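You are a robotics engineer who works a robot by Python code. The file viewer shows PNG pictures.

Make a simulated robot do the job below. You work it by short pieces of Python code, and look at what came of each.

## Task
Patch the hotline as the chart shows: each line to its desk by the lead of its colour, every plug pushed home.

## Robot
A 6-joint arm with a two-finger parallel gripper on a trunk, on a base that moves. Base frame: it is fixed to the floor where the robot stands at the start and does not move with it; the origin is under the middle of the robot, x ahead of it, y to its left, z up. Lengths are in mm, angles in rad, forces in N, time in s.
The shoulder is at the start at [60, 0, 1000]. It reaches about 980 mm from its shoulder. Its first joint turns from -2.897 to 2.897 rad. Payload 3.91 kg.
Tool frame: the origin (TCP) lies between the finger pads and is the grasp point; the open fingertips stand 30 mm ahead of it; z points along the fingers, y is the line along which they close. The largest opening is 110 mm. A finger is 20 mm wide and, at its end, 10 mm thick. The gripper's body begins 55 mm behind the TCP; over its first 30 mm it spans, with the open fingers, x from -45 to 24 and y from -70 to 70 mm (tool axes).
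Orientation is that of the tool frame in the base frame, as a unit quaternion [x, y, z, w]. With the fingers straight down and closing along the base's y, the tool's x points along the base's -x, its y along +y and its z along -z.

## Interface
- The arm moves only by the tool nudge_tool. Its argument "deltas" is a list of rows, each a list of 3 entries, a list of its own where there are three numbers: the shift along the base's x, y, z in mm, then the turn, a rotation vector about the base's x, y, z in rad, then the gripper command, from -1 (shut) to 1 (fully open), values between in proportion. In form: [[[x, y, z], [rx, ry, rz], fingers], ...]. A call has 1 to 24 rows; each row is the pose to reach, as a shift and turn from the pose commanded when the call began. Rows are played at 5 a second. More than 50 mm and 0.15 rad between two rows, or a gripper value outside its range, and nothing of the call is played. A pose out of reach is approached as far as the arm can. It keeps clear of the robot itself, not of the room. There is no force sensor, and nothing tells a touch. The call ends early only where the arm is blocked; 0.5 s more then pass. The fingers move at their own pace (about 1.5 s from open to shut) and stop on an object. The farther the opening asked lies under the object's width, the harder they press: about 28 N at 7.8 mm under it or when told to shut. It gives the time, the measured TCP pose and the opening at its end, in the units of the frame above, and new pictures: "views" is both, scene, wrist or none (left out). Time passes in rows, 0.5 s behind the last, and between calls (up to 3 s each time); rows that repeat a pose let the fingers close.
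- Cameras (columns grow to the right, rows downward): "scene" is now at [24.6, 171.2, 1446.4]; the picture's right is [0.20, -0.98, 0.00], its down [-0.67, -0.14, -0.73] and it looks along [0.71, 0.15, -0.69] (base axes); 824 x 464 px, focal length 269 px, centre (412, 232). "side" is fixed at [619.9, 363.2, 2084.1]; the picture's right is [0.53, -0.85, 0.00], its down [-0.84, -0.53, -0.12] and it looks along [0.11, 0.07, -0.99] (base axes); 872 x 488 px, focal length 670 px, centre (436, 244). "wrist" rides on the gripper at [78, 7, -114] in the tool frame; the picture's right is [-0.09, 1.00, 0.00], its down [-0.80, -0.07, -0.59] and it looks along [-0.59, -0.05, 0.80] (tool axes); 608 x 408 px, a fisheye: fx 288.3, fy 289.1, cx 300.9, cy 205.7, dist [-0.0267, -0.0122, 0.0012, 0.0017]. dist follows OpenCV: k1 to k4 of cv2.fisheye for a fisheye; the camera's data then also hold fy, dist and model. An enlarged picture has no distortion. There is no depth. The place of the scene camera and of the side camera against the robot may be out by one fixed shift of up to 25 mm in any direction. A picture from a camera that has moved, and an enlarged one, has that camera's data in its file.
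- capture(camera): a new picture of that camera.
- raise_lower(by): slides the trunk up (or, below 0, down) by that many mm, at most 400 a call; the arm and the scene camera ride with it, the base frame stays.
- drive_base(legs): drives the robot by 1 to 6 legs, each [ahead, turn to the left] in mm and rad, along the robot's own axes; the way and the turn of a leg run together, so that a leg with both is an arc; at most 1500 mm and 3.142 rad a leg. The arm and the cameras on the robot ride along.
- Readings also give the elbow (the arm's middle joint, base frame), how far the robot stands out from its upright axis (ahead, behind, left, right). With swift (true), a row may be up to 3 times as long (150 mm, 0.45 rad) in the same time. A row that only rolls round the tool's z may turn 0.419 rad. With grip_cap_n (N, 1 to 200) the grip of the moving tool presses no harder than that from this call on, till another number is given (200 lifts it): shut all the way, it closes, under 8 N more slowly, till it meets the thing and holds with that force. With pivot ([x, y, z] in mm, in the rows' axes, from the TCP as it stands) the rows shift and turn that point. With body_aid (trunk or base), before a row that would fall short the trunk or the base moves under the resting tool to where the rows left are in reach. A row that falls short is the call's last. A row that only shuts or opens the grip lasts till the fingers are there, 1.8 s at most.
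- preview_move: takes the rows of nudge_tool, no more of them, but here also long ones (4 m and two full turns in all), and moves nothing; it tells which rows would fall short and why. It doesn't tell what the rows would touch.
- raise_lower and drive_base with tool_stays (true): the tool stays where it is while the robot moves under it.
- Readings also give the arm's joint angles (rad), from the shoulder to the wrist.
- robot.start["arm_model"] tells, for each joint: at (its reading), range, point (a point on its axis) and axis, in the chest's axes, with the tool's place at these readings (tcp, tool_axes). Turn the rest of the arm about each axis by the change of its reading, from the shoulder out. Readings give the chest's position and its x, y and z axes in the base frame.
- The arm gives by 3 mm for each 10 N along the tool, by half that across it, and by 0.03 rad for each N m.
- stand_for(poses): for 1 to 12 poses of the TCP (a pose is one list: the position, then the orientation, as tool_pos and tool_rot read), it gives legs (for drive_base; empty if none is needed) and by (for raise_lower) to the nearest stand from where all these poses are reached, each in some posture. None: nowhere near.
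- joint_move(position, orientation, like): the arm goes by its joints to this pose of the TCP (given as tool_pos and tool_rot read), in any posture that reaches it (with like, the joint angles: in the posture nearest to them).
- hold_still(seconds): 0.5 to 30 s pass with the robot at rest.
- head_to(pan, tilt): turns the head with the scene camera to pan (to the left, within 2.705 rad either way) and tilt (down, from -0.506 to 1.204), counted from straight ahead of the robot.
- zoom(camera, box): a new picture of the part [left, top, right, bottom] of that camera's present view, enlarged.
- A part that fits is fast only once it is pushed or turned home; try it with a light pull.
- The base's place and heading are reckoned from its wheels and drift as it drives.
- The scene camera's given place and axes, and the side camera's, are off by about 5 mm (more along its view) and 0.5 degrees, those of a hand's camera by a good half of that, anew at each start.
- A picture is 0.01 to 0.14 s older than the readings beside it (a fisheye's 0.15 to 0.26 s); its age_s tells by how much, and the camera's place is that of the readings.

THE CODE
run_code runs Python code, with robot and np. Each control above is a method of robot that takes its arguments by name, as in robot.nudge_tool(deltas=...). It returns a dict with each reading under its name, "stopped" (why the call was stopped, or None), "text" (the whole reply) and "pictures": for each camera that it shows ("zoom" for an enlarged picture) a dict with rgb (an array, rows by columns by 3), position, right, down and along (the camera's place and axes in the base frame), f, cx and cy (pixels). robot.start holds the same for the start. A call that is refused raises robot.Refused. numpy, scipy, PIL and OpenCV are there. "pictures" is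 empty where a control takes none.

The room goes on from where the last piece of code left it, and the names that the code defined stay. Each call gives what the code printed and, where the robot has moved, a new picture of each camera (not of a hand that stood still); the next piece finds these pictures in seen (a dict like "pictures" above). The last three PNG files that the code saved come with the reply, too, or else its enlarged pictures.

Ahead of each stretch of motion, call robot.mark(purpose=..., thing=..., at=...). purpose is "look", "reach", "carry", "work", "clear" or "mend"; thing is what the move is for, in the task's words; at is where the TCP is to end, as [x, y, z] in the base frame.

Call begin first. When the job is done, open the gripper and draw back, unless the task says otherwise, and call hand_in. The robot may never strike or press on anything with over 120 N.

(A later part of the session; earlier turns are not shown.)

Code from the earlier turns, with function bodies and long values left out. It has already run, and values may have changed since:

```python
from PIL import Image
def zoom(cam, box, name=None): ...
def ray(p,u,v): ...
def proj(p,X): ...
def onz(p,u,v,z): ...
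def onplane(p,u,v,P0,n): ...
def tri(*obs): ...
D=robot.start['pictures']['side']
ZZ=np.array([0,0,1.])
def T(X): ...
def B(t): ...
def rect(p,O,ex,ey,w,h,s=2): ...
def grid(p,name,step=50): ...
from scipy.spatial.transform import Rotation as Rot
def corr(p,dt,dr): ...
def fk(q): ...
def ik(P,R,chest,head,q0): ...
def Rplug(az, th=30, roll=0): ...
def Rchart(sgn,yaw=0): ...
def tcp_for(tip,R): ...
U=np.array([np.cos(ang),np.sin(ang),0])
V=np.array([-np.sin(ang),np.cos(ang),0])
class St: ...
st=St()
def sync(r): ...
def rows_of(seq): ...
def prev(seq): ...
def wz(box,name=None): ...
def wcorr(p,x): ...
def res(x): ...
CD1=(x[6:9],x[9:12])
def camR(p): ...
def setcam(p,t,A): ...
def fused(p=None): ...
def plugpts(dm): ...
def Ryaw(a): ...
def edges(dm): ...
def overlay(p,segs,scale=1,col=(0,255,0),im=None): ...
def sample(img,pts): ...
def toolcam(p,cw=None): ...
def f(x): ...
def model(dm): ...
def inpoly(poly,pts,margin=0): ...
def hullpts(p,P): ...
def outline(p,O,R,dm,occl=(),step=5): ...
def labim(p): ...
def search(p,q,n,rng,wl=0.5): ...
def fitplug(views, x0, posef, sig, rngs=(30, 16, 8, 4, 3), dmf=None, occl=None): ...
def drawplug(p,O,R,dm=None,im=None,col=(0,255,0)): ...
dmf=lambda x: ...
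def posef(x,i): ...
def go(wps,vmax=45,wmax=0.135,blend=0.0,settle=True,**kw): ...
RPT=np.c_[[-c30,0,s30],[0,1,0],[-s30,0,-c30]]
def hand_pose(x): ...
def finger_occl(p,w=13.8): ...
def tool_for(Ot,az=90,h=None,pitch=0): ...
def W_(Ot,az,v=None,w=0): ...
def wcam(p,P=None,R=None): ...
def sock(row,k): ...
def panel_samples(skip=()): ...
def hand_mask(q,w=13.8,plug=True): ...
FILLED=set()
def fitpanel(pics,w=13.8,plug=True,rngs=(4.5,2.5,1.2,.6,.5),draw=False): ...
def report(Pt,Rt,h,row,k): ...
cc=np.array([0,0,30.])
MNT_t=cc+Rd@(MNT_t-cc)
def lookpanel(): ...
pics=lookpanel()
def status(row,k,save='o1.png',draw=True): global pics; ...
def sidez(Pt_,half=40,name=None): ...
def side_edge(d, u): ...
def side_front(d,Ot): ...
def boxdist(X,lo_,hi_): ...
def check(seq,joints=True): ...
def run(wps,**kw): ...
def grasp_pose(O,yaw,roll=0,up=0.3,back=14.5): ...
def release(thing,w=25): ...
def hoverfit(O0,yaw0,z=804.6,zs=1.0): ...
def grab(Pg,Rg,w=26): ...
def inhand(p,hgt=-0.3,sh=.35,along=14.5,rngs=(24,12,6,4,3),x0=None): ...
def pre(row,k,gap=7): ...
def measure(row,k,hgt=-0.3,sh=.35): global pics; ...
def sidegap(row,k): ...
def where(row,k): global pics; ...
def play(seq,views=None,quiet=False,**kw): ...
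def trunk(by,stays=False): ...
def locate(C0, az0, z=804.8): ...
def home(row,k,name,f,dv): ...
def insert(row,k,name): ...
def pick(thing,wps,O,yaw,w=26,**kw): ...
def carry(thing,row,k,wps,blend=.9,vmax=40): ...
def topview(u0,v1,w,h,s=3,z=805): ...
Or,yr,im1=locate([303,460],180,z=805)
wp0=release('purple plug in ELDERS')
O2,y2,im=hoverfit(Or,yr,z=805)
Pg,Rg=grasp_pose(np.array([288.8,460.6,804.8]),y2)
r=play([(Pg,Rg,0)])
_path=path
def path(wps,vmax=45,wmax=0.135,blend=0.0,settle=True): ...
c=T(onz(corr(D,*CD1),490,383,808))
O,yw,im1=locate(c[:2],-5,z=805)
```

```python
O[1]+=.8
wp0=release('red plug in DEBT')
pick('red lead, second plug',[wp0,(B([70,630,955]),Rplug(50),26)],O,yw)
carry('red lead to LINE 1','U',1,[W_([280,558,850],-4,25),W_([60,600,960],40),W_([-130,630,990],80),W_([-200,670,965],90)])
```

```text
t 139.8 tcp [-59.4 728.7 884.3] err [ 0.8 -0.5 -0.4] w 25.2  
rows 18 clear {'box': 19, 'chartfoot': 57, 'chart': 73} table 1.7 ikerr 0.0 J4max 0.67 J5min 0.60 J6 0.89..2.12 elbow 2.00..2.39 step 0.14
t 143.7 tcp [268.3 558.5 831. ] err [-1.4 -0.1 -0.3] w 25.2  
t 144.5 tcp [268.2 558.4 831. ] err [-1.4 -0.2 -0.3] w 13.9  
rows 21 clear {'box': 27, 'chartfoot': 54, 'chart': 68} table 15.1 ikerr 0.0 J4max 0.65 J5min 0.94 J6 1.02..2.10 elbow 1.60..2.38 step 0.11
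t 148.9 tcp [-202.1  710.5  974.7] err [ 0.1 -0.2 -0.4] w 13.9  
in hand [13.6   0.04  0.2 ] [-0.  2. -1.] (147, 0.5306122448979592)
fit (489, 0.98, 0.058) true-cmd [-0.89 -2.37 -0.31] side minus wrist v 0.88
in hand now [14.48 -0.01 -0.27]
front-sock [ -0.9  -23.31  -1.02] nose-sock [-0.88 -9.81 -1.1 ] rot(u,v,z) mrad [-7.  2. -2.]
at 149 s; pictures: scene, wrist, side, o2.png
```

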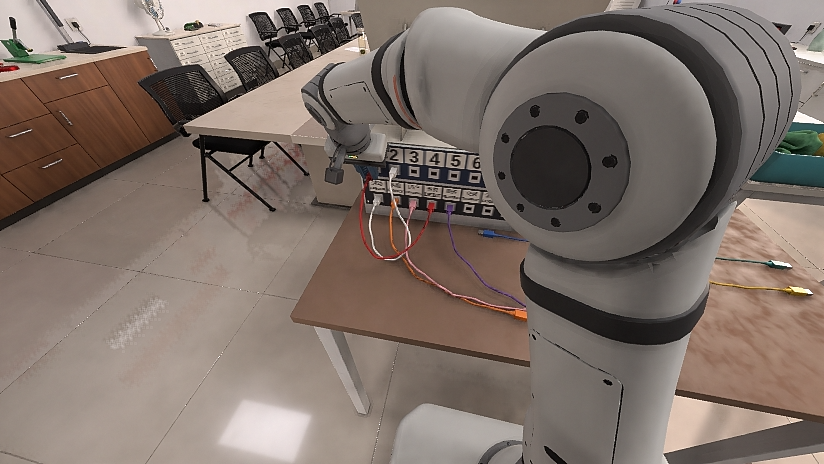

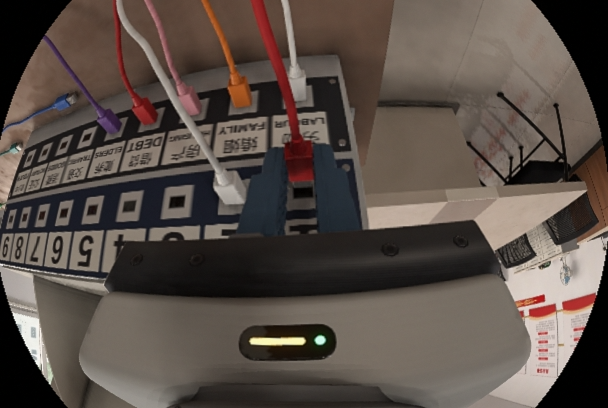

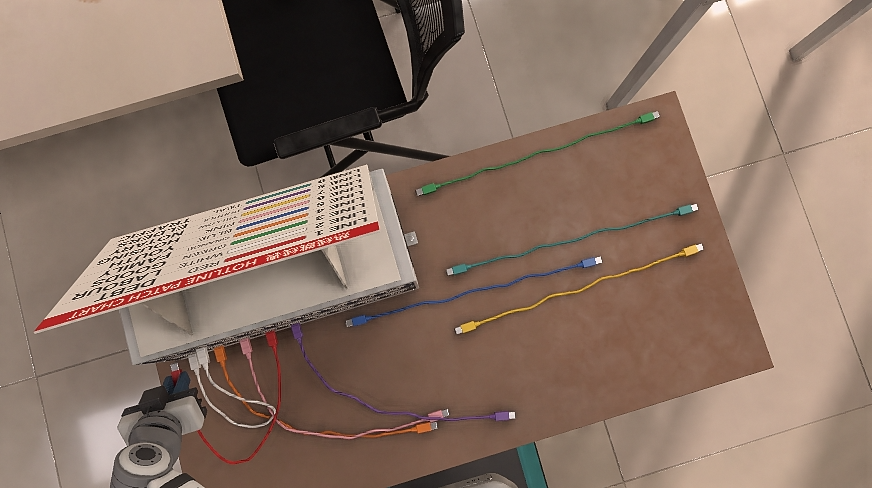

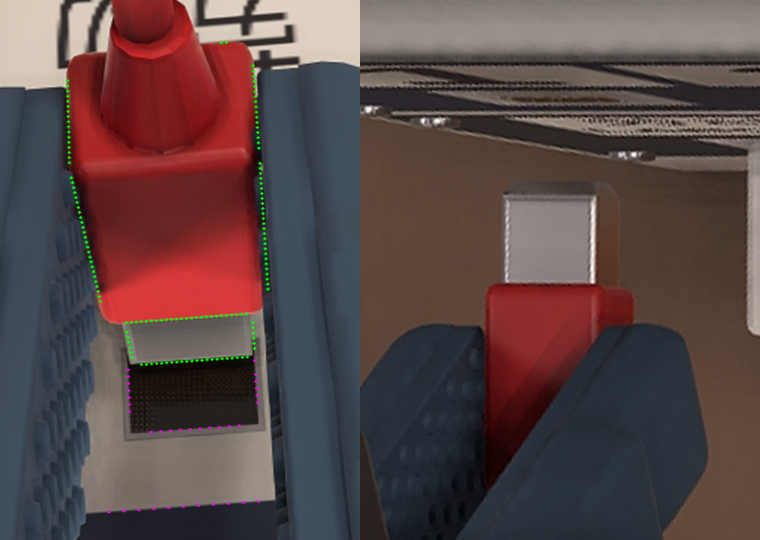

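```python
insert('U',1,'red plug in LINE 1')
O,yw,im1=locate([283,665],182,z=805)
```

```text
t 150.5 tcp [-202.4  724.9  976.4] err [-1.1 -2.1  0.2] w 13.9  
  front [ 0.14 -7.51 -0.21] give [ 0.2  -0.34 -0.12] (419, 0.98)
t 151.8 tcp [-202.3  733.3  974.7] err [-1.  -6.4 -1.5] w 13.9  
  front [-0.23  1.3  -0.31] give [-0.31 -4.05 -0.05] (401, 0.98)
  gap -0.33
t 152.6 tcp [-202.3  732.9  974.2] err [-1.  -0.1 -2. ] w 13.9  
  front [-0.16  1.29 -0.34] give [-0.15  2.47 -0.33] (402, 0.98)
  gap after pull -0.28
side: O [270.41 664.69] az 182.4 (44, 1.0) blob [269.93 664.55] 436
at 153 s; pictures: scene, wrist, side, o1.png
```

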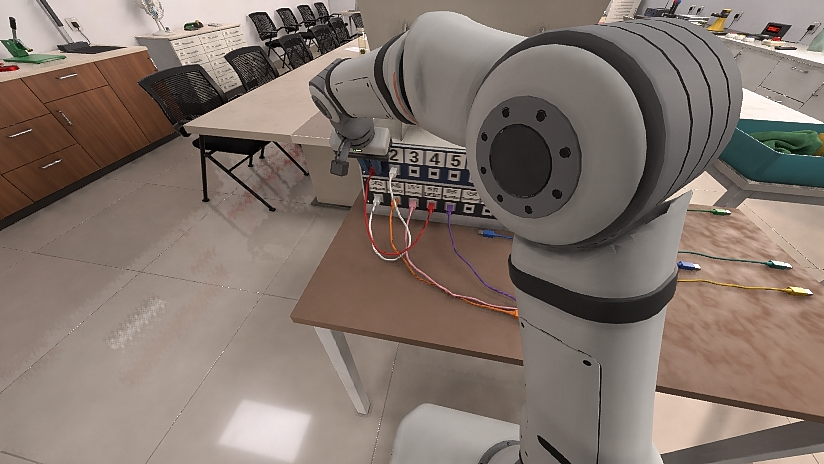

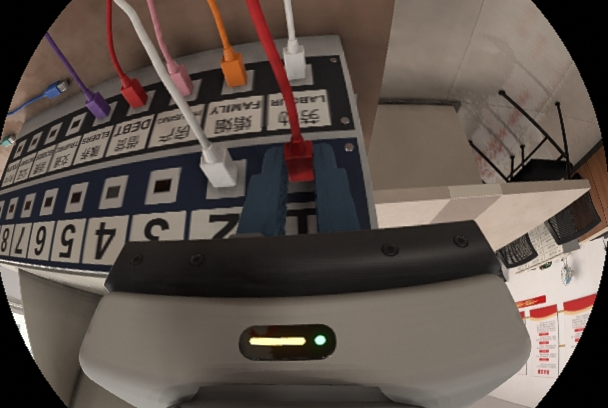

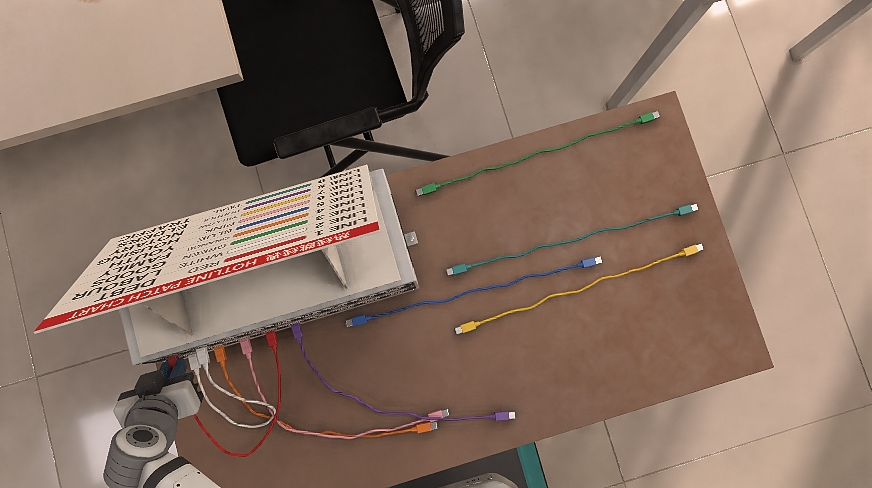

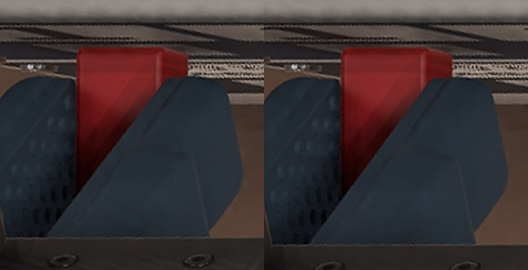

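```python
_sf=side_front
def side_front(d,Ot): return _sf(d,Ot)-(0.22 if Ot[2]>900 else 0)
wp0=release('red plug in LINE 1')
pick('yellow lead, first plug',[wp0,(B([-110,655,1040]),Rplug(105),26),(B([230,640,970]),Rplug(165),26)],O,yw)
carry('yellow lead to the NOTARY desk socket','L',8,[W_([262,662,840],180,25),W_([160,660,880],145),W_([126,685,870],105)])
```

```text
t 153.4 tcp [-202.4  731.   977.2] err [-1.1 -1.9  1. ] w 24.9  
rows 19 clear {'box': 15, 'chartfoot': 48, 'chart': 56} table 1.7 ikerr 0.0 J4max 0.56 J5min 0.81 J6 -2.37..0.98 elbow 1.54..2.06 step 0.38
t 157.7 tcp [298.4 666.7 831.6] err [-1.5  0.3  0.3] w 24.9  
t 158.2 tcp [298.3 666.8 831.5] err [-1.6  0.4  0.2] w 13.9  
rows 17 clear {'box': 27, 'chartfoot': 68, 'chart': 86} table 15.8 ikerr 0.0 J4max 0.64 J5min 0.42 J6 -2.34..0.22 elbow 1.91..2.32 step 0.35
t 162.1 tcp [127.2 711.  885.6] err [-0.3  0.3  0.5] w 13.8  
in hand [14.9   0.2   0.25] [-0.  2.  1.] (146, 0.6712328767123288)
fit (415, 0.95, 0.066) true-cmd [ 1.05 -0.17  0.3 ] side minus wrist v 0.15
in hand now [15.04  0.2   0.18]
front-sock [  0.61 -20.41   0.21] nose-sock [ 0.48 -6.91  0.19] rot(u,v,z) mrad [-1. -1. 10.]
at 162 s; pictures: scene, wrist, side, o2.png
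```

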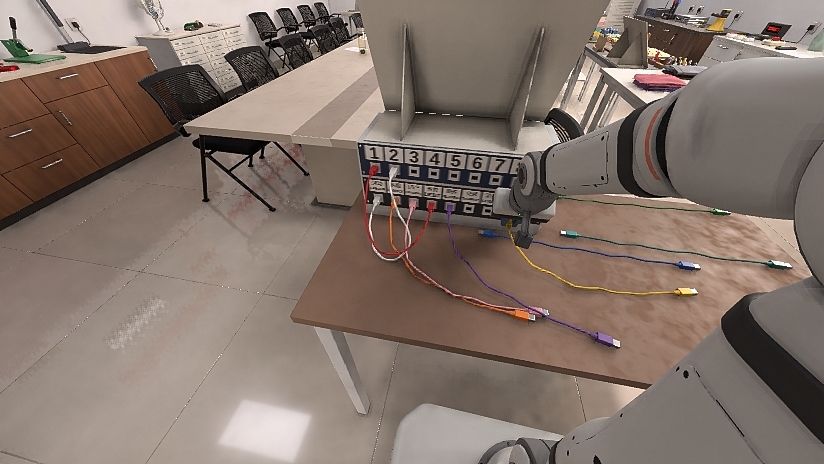

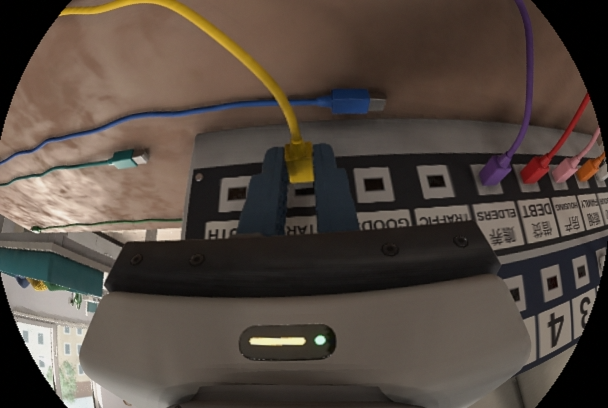

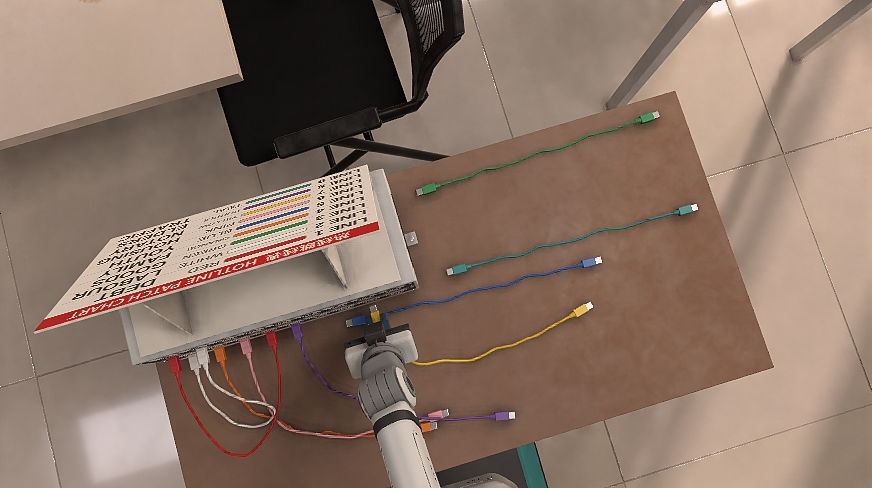

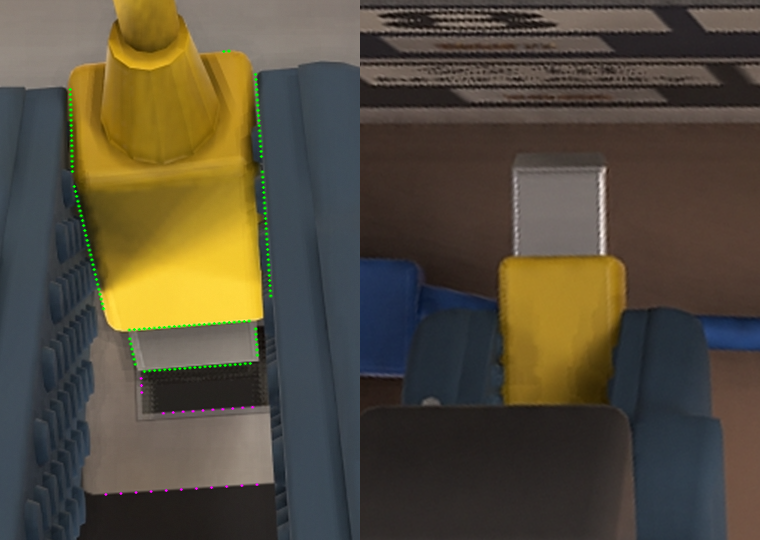

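```python
insert('L',8,'yellow plug in NOTARY')
c=T(onz(corr(D,*CD1),589,262,808));Ob,yb,im1=locate(c[:2],-3,z=805)
Image.fromarray(im1).save('o2.png')
```

```text
t 163.5 tcp [126.6 722.1 885.8] err [-0.5 -2.   0.9] w 13.8  
  front [-0.11 -8.54 -0.16] give [-0.35 -1.45 -0.06] (421, 0.95)
t 164.8 tcp [127.4 731.  886.1] err [ 0.3 -5.7  1.2] w 13.8  
  front [-0.15  0.47 -0.12] give [-0.38 -4.89  0.14] (458, 0.92)
  gap -0.15
t 165.5 tcp [127.3 730.6 885.6] err [0.3 1.5 0.7] w 13.8  
  front [-0.19  0.47 -0.15] give [-0.47  2.45 -0.17] (457, 0.92)
  gap after pull -0.1
side: O [550.8  715.15] az -2.6 (41, 0.926829268292683) blob [550.37 715.01] 496
at 166 s; pictures: scene, wrist, side, o1.png, o2.png
```

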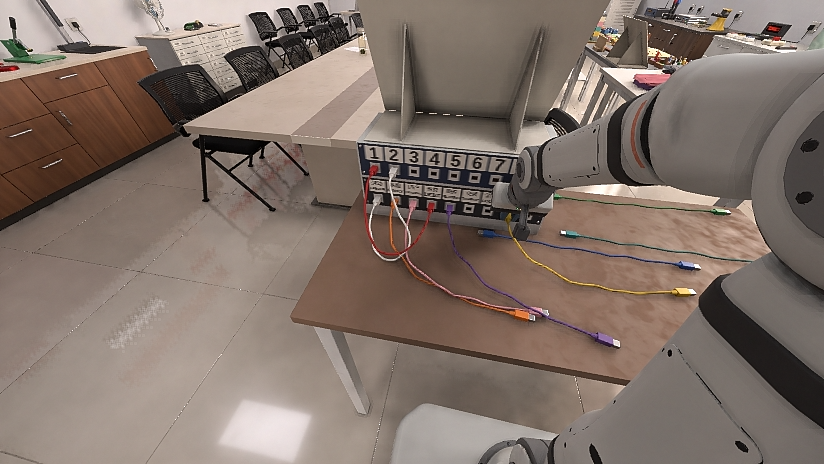

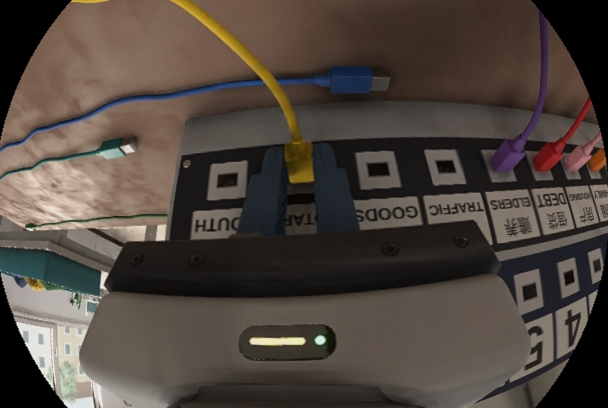

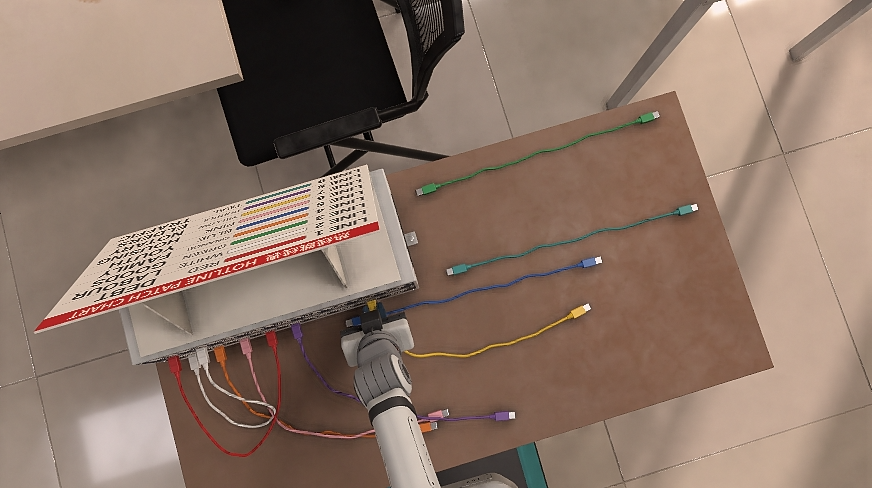

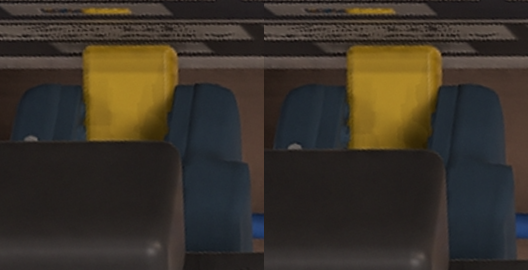

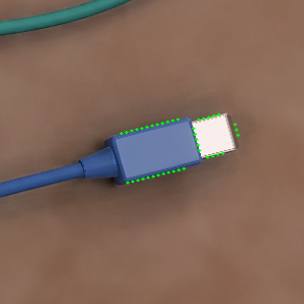

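```python
Rv=Rplug(np.degrees(yb)+180,0)
Pb=B(Ob)-Ryaw(yb)[:,0]*13+ZZ*(30-3.0)
Pb2=Pb+B([178,-12,0])
wp0=release('yellow plug in NOTARY')
robot.mark(purpose='reach',thing='blue lead, right plug',at=Pb.round().tolist())
run([wp0,(B([260,660,950]),Rplug(120,22),28),(Pb+ZZ*60-U*30,Rv,28),(Pb+ZZ*16,Rv,28,25),(Pb,Rv,28,10)],blend=1.0,settle=False)
r=play([(Pb,Rv,0)]);assert 13<r['gripper_width']<14.6
robot.mark(purpose='carry',thing='blue lead, drawn out from along the panel',at=Pb2.round().tolist())
run([(Pb+ZZ*6+U*12,Rv,0,15),(Pb2+ZZ*6-U*12,Rv,0,35),(Pb2+ZZ*.3,Rv,0,12)],settle=False)
robot.mark(purpose='clear',thing='blue lead, right plug',at=(Pb2+ZZ*40).round().tolist())
r=play([(st.P,Rv,27)])
O,yw,im1=locate([270,730],178,z=805)
Image.fromarray(im1).save('o2.png')
```

```text
t 166.1 tcp [125.9 729.3 885.5] err [-1.2  0.2  0.6] w 24.8  
rows 19 clear {'box': 18, 'chartfoot': 57, 'chart': 73} table 3.4 ikerr 0.0 J4max 0.37 J5min 0.45 J6 -2.21..0.19 elbow 1.45..2.19 step 0.35
t 170.4 tcp [536.1 714.9 831.9] err [-1.7 -1.3 -0.1] w 28.0  
t 171.1 tcp [536.1 715.1 832.4] err [-1.7 -1.1  0.4] w 14.0  
rows 8 clear {'box': 283, 'chartfoot': 305, 'chart': 308} table 3.7 ikerr 0.0 J4max 0.00 J5min 1.12 J6 -2.41..-2.22 elbow 0.83..1.45 step 0.14
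t 173.1 tcp [715.1 702.6 832.9] err [-0.8 -1.6  0.6] w 14.0  
t 173.6 tcp [715.1 702.6 832.5] err [-0.8 -1.6  0.2] w 26.8  
side: O [257.82 728.6 ] az 176.6 (43, 1.0) blob [257.31 728.37] 456
at 174 s; pictures: scene, wrist, side, o2.png
```

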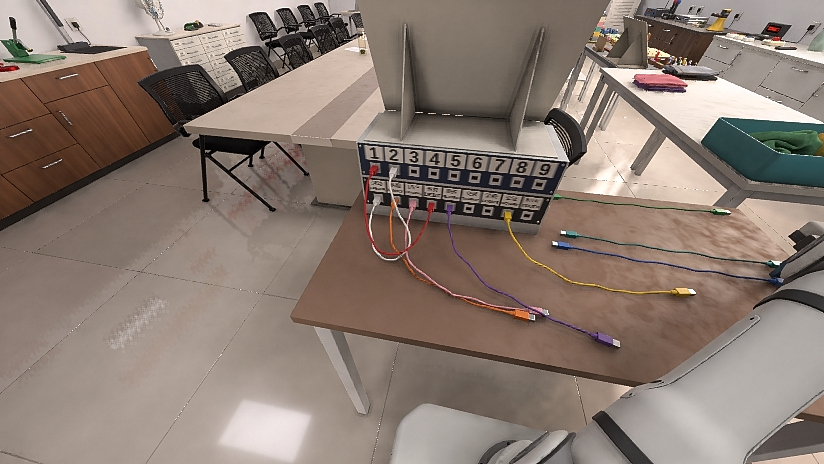

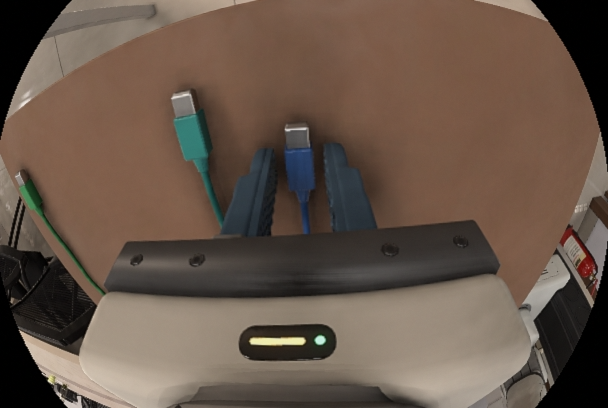

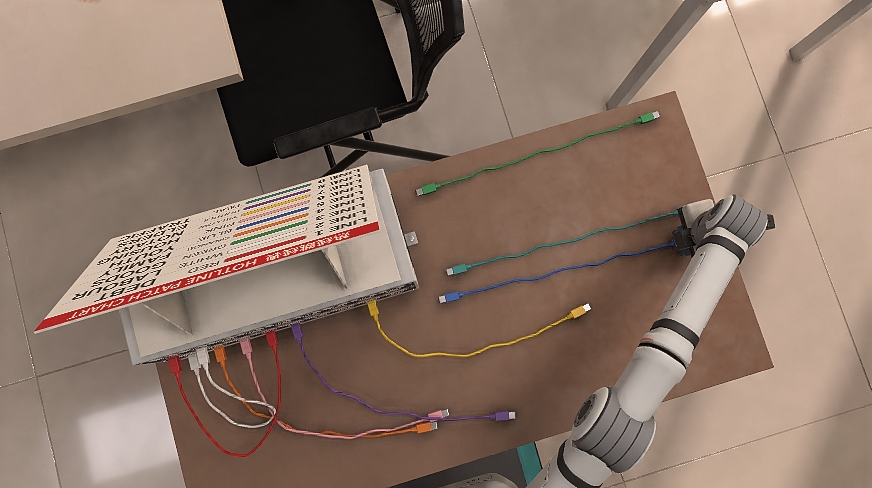

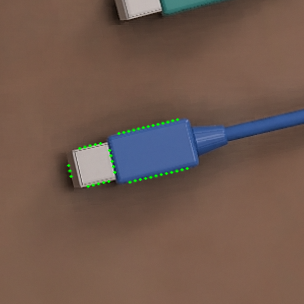

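```python
pick('blue lead, first plug',[(st.P+ZZ*45,st.R,27,25)],O,yw)
carry('blue lead to the YOUTH desk socket','L',9,[W_([256,720,842],174,25),W_([210,700,872],135),W_([176,705,863],98)])
```

```text
rows 15 clear {'box': 52, 'chartfoot': 127, 'chart': 127} table 1.7 ikerr 0.0 J4max 0.52 J5min 1.19 J6 -2.41..-2.21 elbow 0.79..1.79 step 0.15
t 176.9 tcp [286.1 727.8 831.6] err [-1.2  0.5  0.3] w 26.8  
t 177.7 tcp [286.1 728.  831.6] err [-1.1  0.7  0.3] w 13.9  
rows 16 clear {'box': 27, 'chartfoot': 68, 'chart': 86} table 16.1 ikerr 0.0 J4max 0.65 J5min 0.41 J6 -2.20..-0.06 elbow 1.79..2.28 step 0.35
t 181.1 tcp [173.3 710.9 883.9] err [-1.3  0.2 -1.2] w 13.9  
in hand [15.8  -0.01  0.29] [-0.  1.  1.] (144, 0.6180555555555556)
fit (257, 0.89, 0.07) true-cmd [-0.29 -2.98 -0.05] side minus wrist v 0.77
in hand now [16.57 -0.04 -0.12]
front-sock [ -0.28 -21.59  -0.32] nose-sock [-0.3  -8.09 -0.27] rot(u,v,z) mrad [4. 2. 1.]
at 181 s; pictures: scene, wrist, side, o2.png
```

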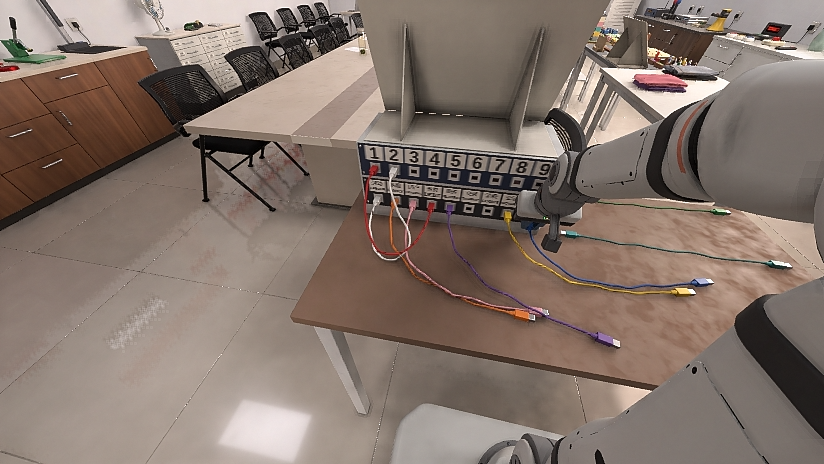

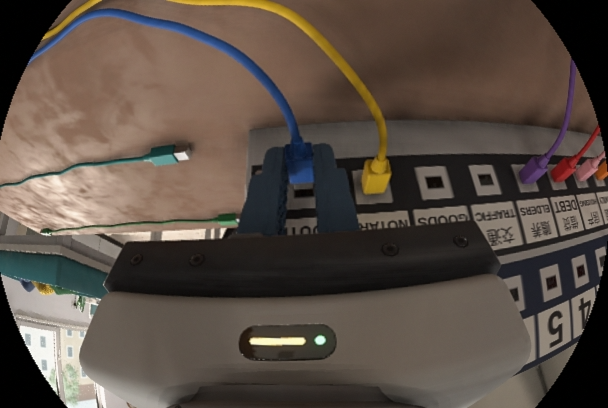

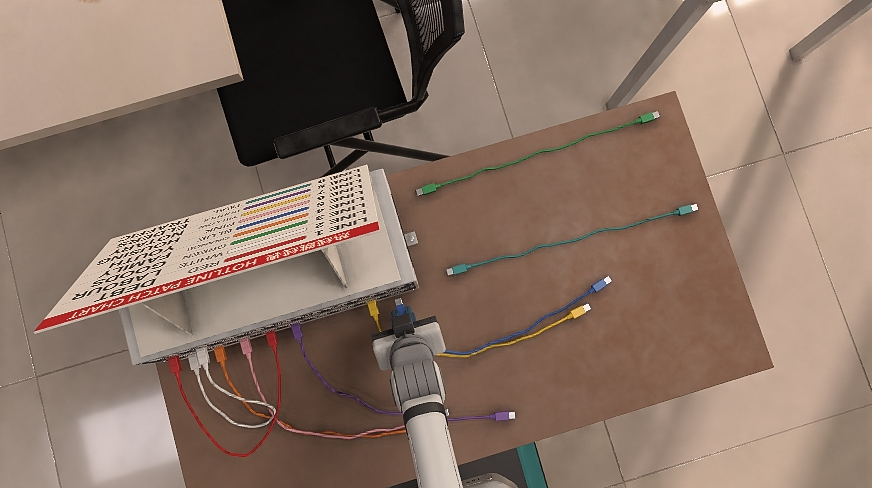

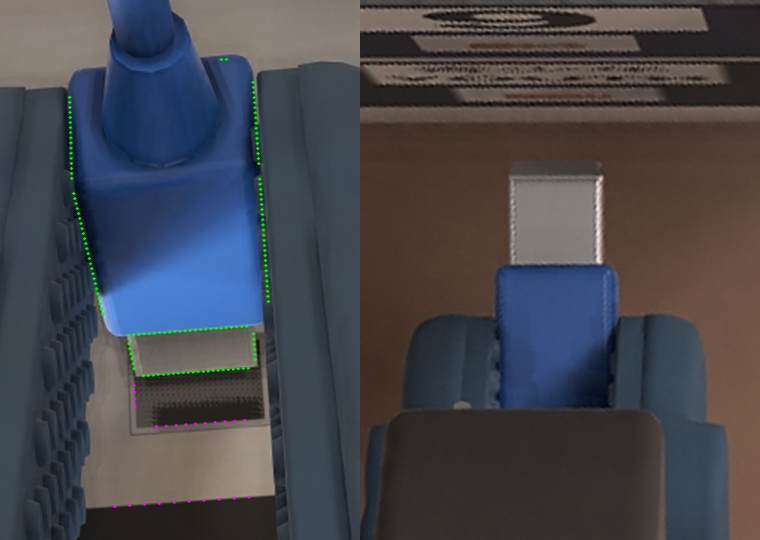

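```python
insert('L',9,'blue plug in YOUTH')
O,yw,im1=locate([300,773],180,z=805)
```

```text
t 182.7 tcp [172.6 723.9 885.5] err [-2.3 -1.4  0.1] w 13.9  
  front [-0.18 -6.99 -0.52] give [-0.49  0.36 -0.04] (208, 0.93)
t 183.9 tcp [174.7 732.6 886.2] err [-0.2 -5.5  0.8] w 13.9  
  front [-0.31  2.43 -0.88] give [-0.5  -2.7   0.03] (209, 0.92)
  gap -0.17
t 184.6 tcp [174.8 732.5 885.9] err [-0.1 -0.3  0.5] w 13.9  
  front [-0.31  2.53 -0.91] give [-0.38  2.57 -0.27] (208, 0.92)
  gap after pull -0.12
side: O [286.36 774.38] az 178.1 (42, 1.0) blob [285.8  774.07] 457
at 185 s; pictures: scene, wrist, side, o1.png
```

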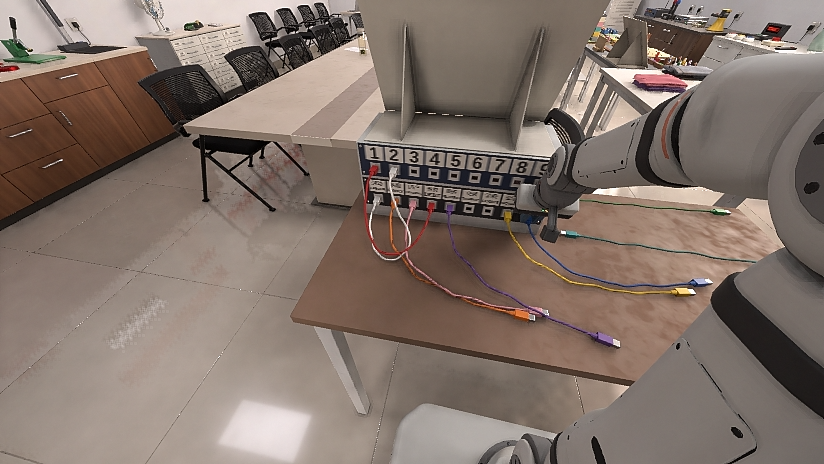

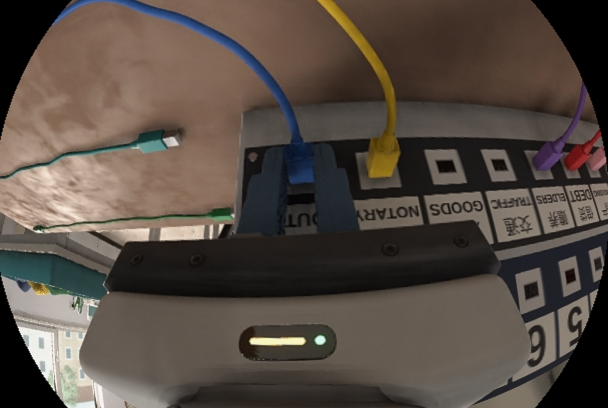

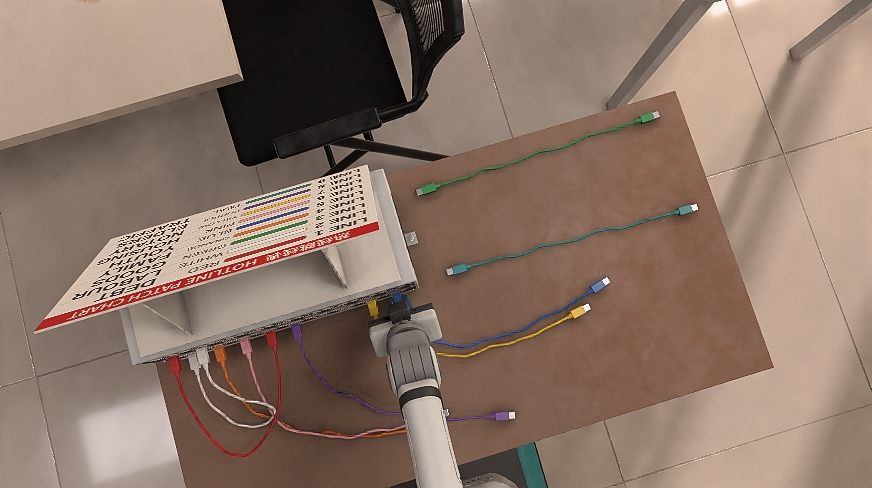

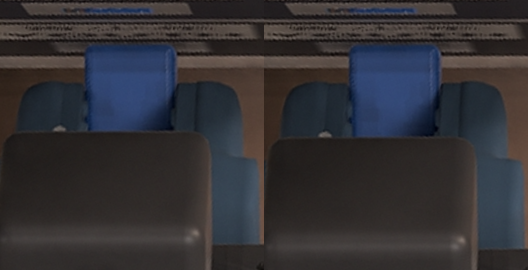

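```python
def home(row,k,name,f,dv):
    go([(st.P+B([0,-f[1]+dv[1]+5.5,0]),st.R,0)],vmax=4.5)
    f,dv=where(row,k);g,im1=sidegap(row,k);print('  gap',round(g,2))
    Image.fromarray(im1).save('o1.png')
    if not g<0.3: raise RuntimeError('gap')
    robot.mark(purpose='work',thing='light pull: '+name,at=(st.P-V*2).round().tolist())
    go([(st.P-V*7.9,st.R,0)],vmax=7)
    f2,dv2=where(row,k);g2,im2=sidegap(row,k);print('  gap after pull',round(g2,2))
    Image.fromarray(np.hstack([im1,im2])).save('o1.png')
    if not g2<0.35 or f2[1]<f[1]-.6: raise RuntimeError('came loose')
    FILLED.add((row,k))
go([(st.P-V*2.3,st.R,0)],vmax=7,settle=False)
g,_=sidegap('L',9);print('gap',g);assert g<.3
wp0=release('blue plug in YOUTH')
pick('teal lead, first plug',[wp0,(B([260,690,930]),Rplug(130),26)],O,yw)
carry('teal lead to the TRAFFIC desk socket','L',6,[W_([288,768,845],178,25),W_([270,690,925],176),W_([120,668,935],165),W_([35,672,905],125)])
```

```text
t 185.0 tcp [174.8 732.3 885.8] err [-0.1  1.9  0.4] w 13.9  
gap -0.12263999999572661
t 185.8 tcp [175.9 731.1 886.3] err [1.  0.6 0.9] w 24.8  
rows 17 clear {'box': 17, 'chartfoot': 56, 'chart': 72} table 1.7 ikerr 0.0 J4max 0.61 J5min 0.44 J6 -2.21..-0.06 elbow 1.52..2.19 step 0.33
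t 189.7 tcp [314.9 774.  832.5] err [-0.9  0.   1.2] w 24.8  
t 190.4 tcp [315.2 774.4 832.6] err [-0.6  0.5  1.3] w 14.0  
rows 22 clear {'box': 23, 'chartfoot': 33, 'chart': 52} table 16.1 ikerr 0.0 J4max 0.58 J5min 0.46 J6 -2.19..0.68 elbow 1.57..2.24 step 0.33
t 195.0 tcp [ 33.2 709.2 886.4] err [-0.1 -1.5  1.3] w 14.0  
in hand [12.86  0.27  0.21] [-0.  2.  0.] (147, 0.6802721088435374)
fit (383, 0.93, 0.071) true-cmd [-1.16 -1.98  0.36] side minus wrist v 3.0
front-sock [ -1.42 -24.27   0.43] nose-sock [ -1.41 -10.77   0.49] rot(u,v,z) mrad [ 4.  0. -0.]
at 195 s; pictures: scene, wrist, side, o2.png
```

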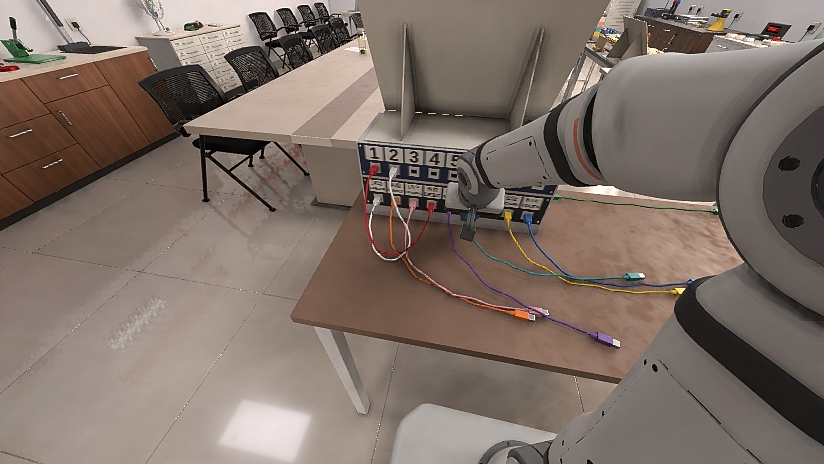

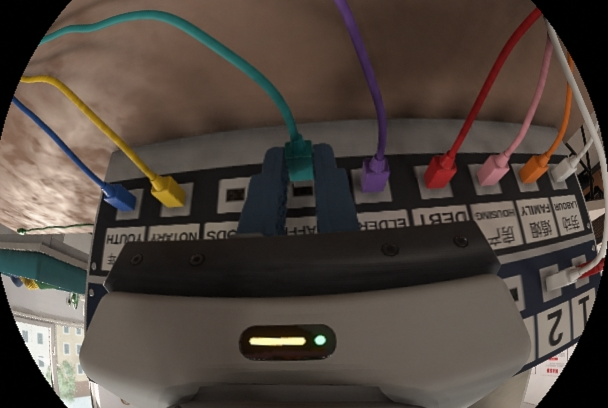

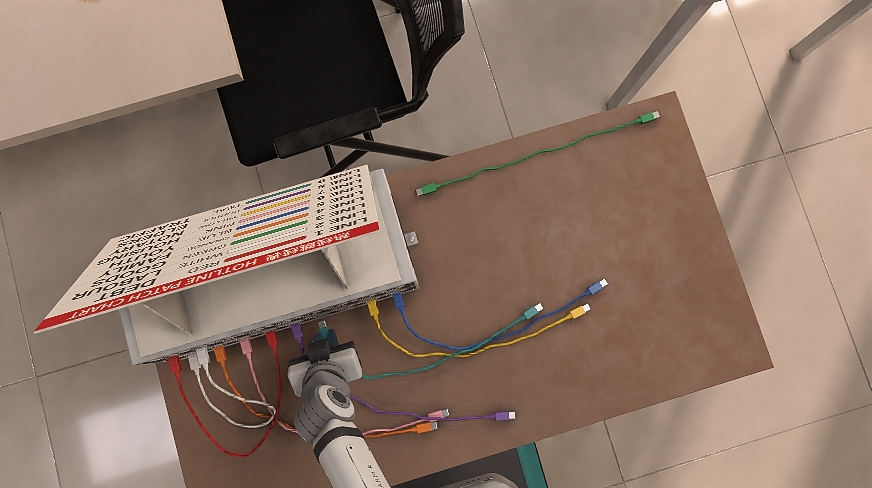

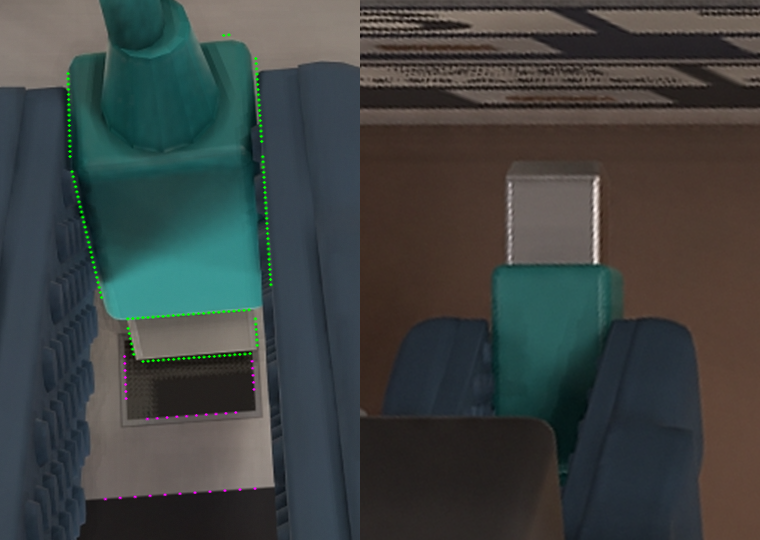

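```python
def measure(row,k,hgt=-0.3,sh=.35):
    global pics
    pics=lookpanel()
    (Pt,Rt),x,q,ims=fitpanel(pics,draw=True)
    for it in range(2):
        x0=np.r_[RPT.T@(st.h[:3]-cc),0,0,0];x0[1]=0
        h,_=inhand(pics[0],x0=x0,sh=sh,rngs=(14,8,4,3) if it==0 else (6,4,3));st.h=h
        O,R=hand_pose(h);Ow=T(Pt+Rt@O)
        if it==0: d=sidez(Ow,30)
        vs=side_front(d,Ow)+761-(760.05+.0016*(Ow[0]+155))
        cam=T(Pt+Rt@MNT_t);rd=Ow+[0,0,5]-cam;rd/=rd[1]
        print('side minus wrist v',round(vs-Ow[1],2))
        if not abs(vs-Ow[1])<3.9: raise RuntimeError('views disagree')
        st.h=h.copy();st.h[:3]+=Rt.T@B(rd*(vs-Ow[1]))
        if abs(vs-Ow[1])<1.5: break
    print('fit',q,'true-cmd',T(Pt-st.P),'in hand now',RPT.T@(st.h[:3]-cc))
    Ow,Rw=report(Pt,Rt,st.h,row,k)
    st.free=T(Pt-st.P);st.nose=T(Ow+Rw[:,0]*13.5)-sock(row,k);st.rv=T(Rot.from_matrix(Rw@Ryaw(np.pi/2).T).as_rotvec())
    a=drawplug(toolcam(pics[0]),*hand_pose(st.h),im=ims[0])[20:500,140:460]
    s_=sock(row,k);b=rect(d,B([s_[0]-20,770,s_[2]+5]),U,-V,40,60,8)
    return np.hstack([a,b])
im=measure('L',6);Image.fromarray(im).save('o2.png')
assert abs(st.nose[2]+1.1)<1
insert('L',6,'teal plug in TRAFFIC')
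O,yw,im1=locate([283,938],183,z=805)
```

```text
in hand [13.    0.27  0.14] [-0.  2.  0.] (147, 0.6666666666666666)
side minus wrist v 2.85
in hand [15.84  0.02 -1.42] [-0.  2.  1.] (146, 0.6712328767123288)
side minus wrist v 0.1
fit (383, 0.93, 0.073) true-cmd [-1.15 -1.98  0.36] in hand now [15.94  0.01 -1.48]
front-sock [ -1.16 -21.19  -1.24] nose-sock [-1.16 -7.69 -1.19] rot(u,v,z) mrad [4. 0. 1.]
t 196.5 tcp [ 33.1 722.  886.7] err [-1.3 -2.9  0.4] w 14.0  
  front [ 0.08 -8.24 -0.15] give [-0.02 -1.18 -0.03] (364, 0.94)
t 197.8 tcp [ 34.1 732.3 887.7] err [-0.3 -5.1  1.4] w 14.0  
  front [ 0.07  0.64 -0.03] give [-0.04 -4.61  0.38] (396, 0.94)
  gap -0.15
t 198.5 tcp [ 32.1 730.6 887.4] err [-2.4  1.   1.1] w 14.0  
  front [ 0.05  0.59 -0.09] give [-0.11  2.86 -0.11] (395, 0.95)
  gap after pull -0.1
side: O [274.99 937.83] az 181.6 (42, 0.8809523809523809) blob [275.41 937.06] 449
at 199 s; pictures: scene, wrist, side, o2.png, o1.png
```

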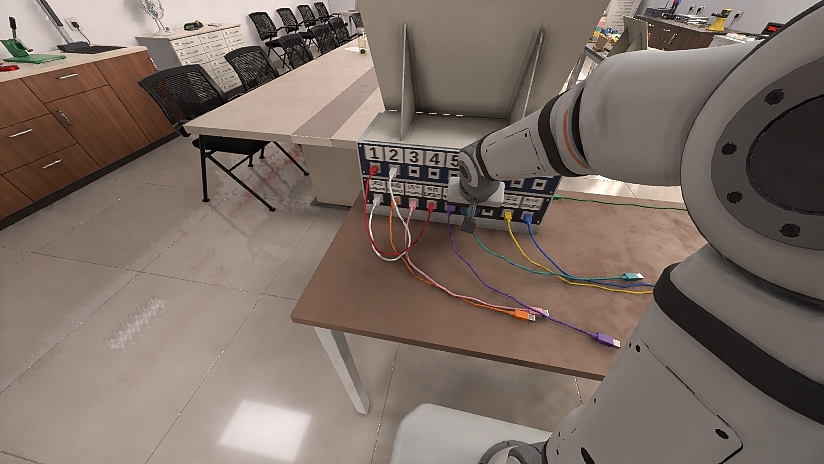

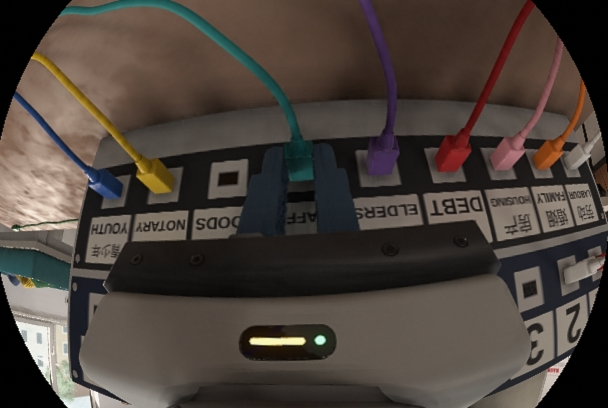

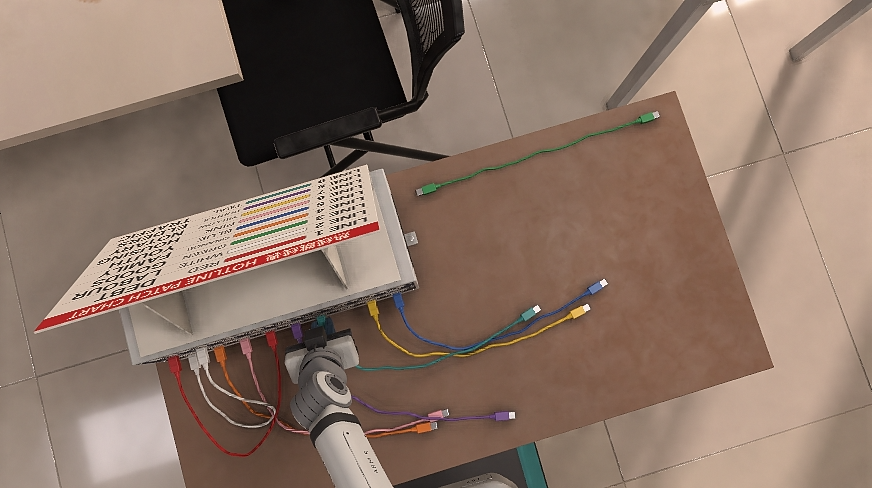

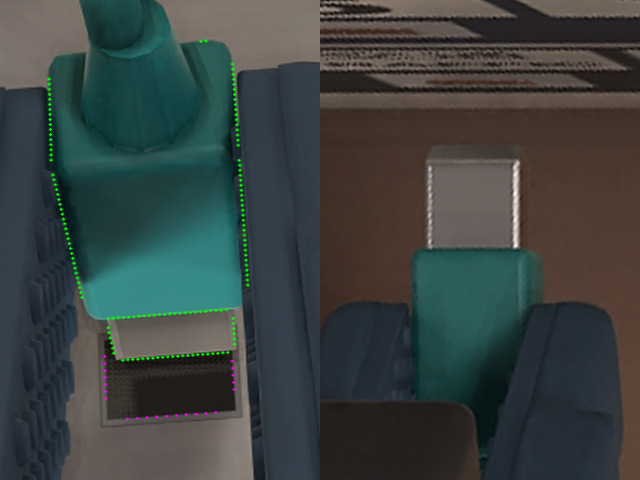

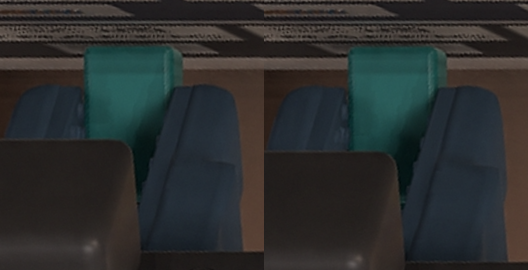

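```python
wp0=release('teal plug in TRAFFIC')
O[1]-=.5
pick('green lead, first plug',[wp0,(B([250,665,960]),Rplug(135),26),(B([345,810,935]),Rplug(172),26)],O,yw)
carry('green lead to the GOODS desk socket','L',7,[W_([280,932,845],184,25),W_([275,740,940],198),W_([200,680,945],182),W_([105,680,915],140),W_([80,690,875],105)])
```

```text
t 199.3 tcp [ 33.3 729.5 887. ] err [-1.1 -0.1  0.7] w 25.0  
rows 20 clear {'box': 18, 'chartfoot': 50, 'chart': 70} table 1.7 ikerr 0.0 J4max 0.58 J5min 0.50 J6 -1.99..0.61 elbow 0.61..2.18 step 0.45
t 203.6 tcp [306.1 937.4 832. ] err [ 1.6 -1.3  0.7] w 25.0  
t 204.3 tcp [304.5 937.9 830.6] err [ 0.  -0.7 -0.7] w 14.1  
rows 23 clear {'box': 25, 'chartfoot': 27, 'chart': 40} table 17.8 ikerr 0.0 J4max 0.59 J5min 0.43 J6 -2.29..0.47 elbow 0.69..2.29 step 0.39
t 209.2 tcp [ 80.  709.8 885.1] err [-0.4 -0.9  0. ] w 14.1  
in hand [16.08  0.14  0.31] [-0.  1.  0.] (144, 0.7638888888888888)
side minus wrist v 0.12
fit (284, 0.92, 0.051) true-cmd [-0.7  -2.65 -0.53] in hand now [16.2   0.13  0.24]
front-sock [ -0.75 -21.34  -0.08] nose-sock [-0.73 -7.84  0.12] rot(u,v,z) mrad [15. -1. -2.]
at 209 s; pictures: scene, wrist, side, o2.png
```

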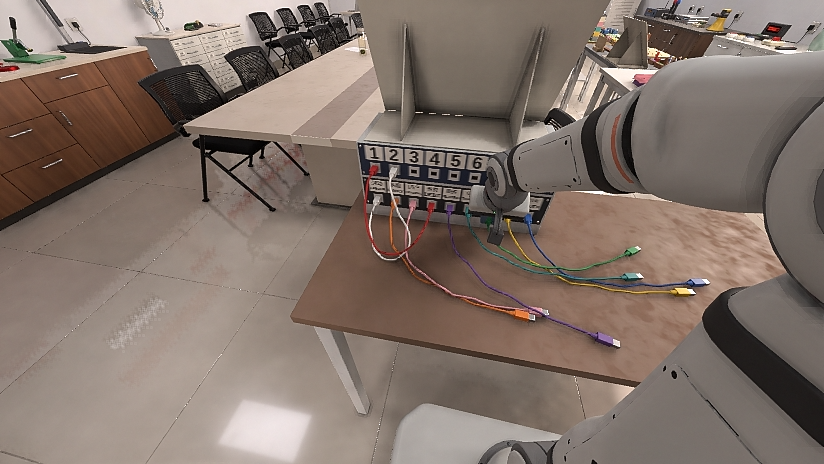

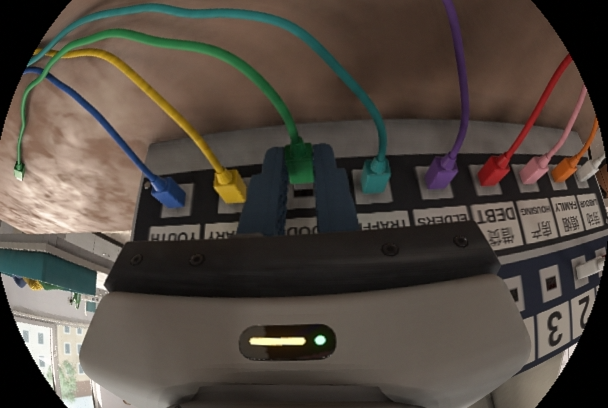

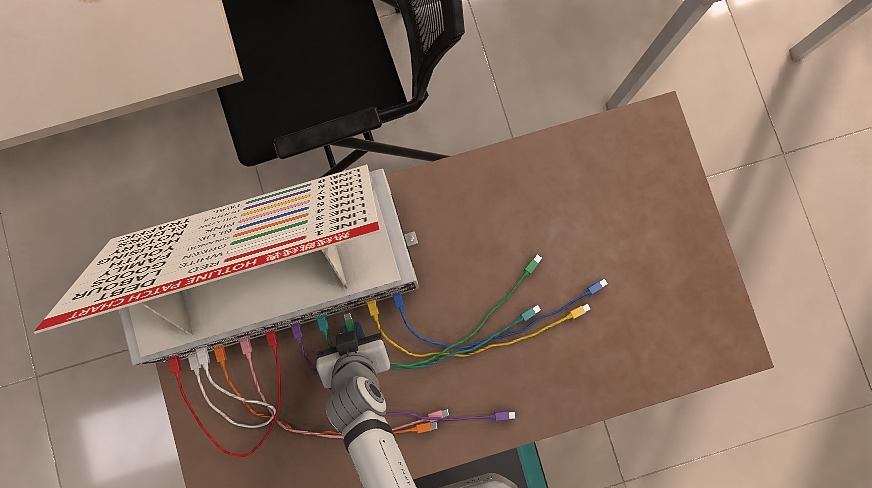

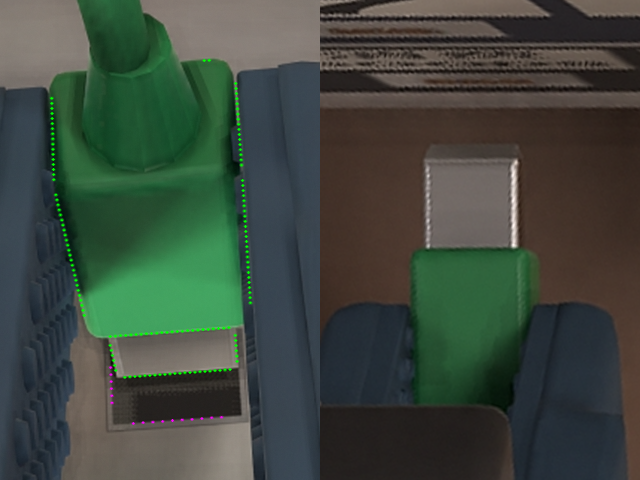

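```python
insert('L',7,'green plug in GOODS')
c=T(onz(corr(D,*CD1),531,266,808));O,yw,im1=locate(c[:2],35,z=805)
Image.fromarray(im1).save('o2.png')
```

```text
t 211.0 tcp [ 79.3 723.4 885.4] err [-1.8 -1.6  0.4] w 14.1  
  front [-0.03 -8.17  0.08] give [ 0.05 -0.84  0.69] (265, 0.87)
t 212.2 tcp [ 79.1 732.1 886.2] err [-2.  -5.8  1.2] w 14.1  
  front [0.05 0.48 0.12] give [-0.03 -4.79  1.01] (282, 0.91)
  gap -0.17
t 212.9 tcp [ 80.4 731.5 885.4] err [-0.8  1.5  0.4] w 14.1  
  front [0.02 0.46 0.03] give [-0.06  2.66  0.41] (282, 0.91)
  gap after pull -0.12
side: O [438.66 744.32] az 36.0 (41, 0.8292682926829268) blob [438.57 744.  ] 476
at 213 s; pictures: scene, wrist, side, o1.png, o2.png
```

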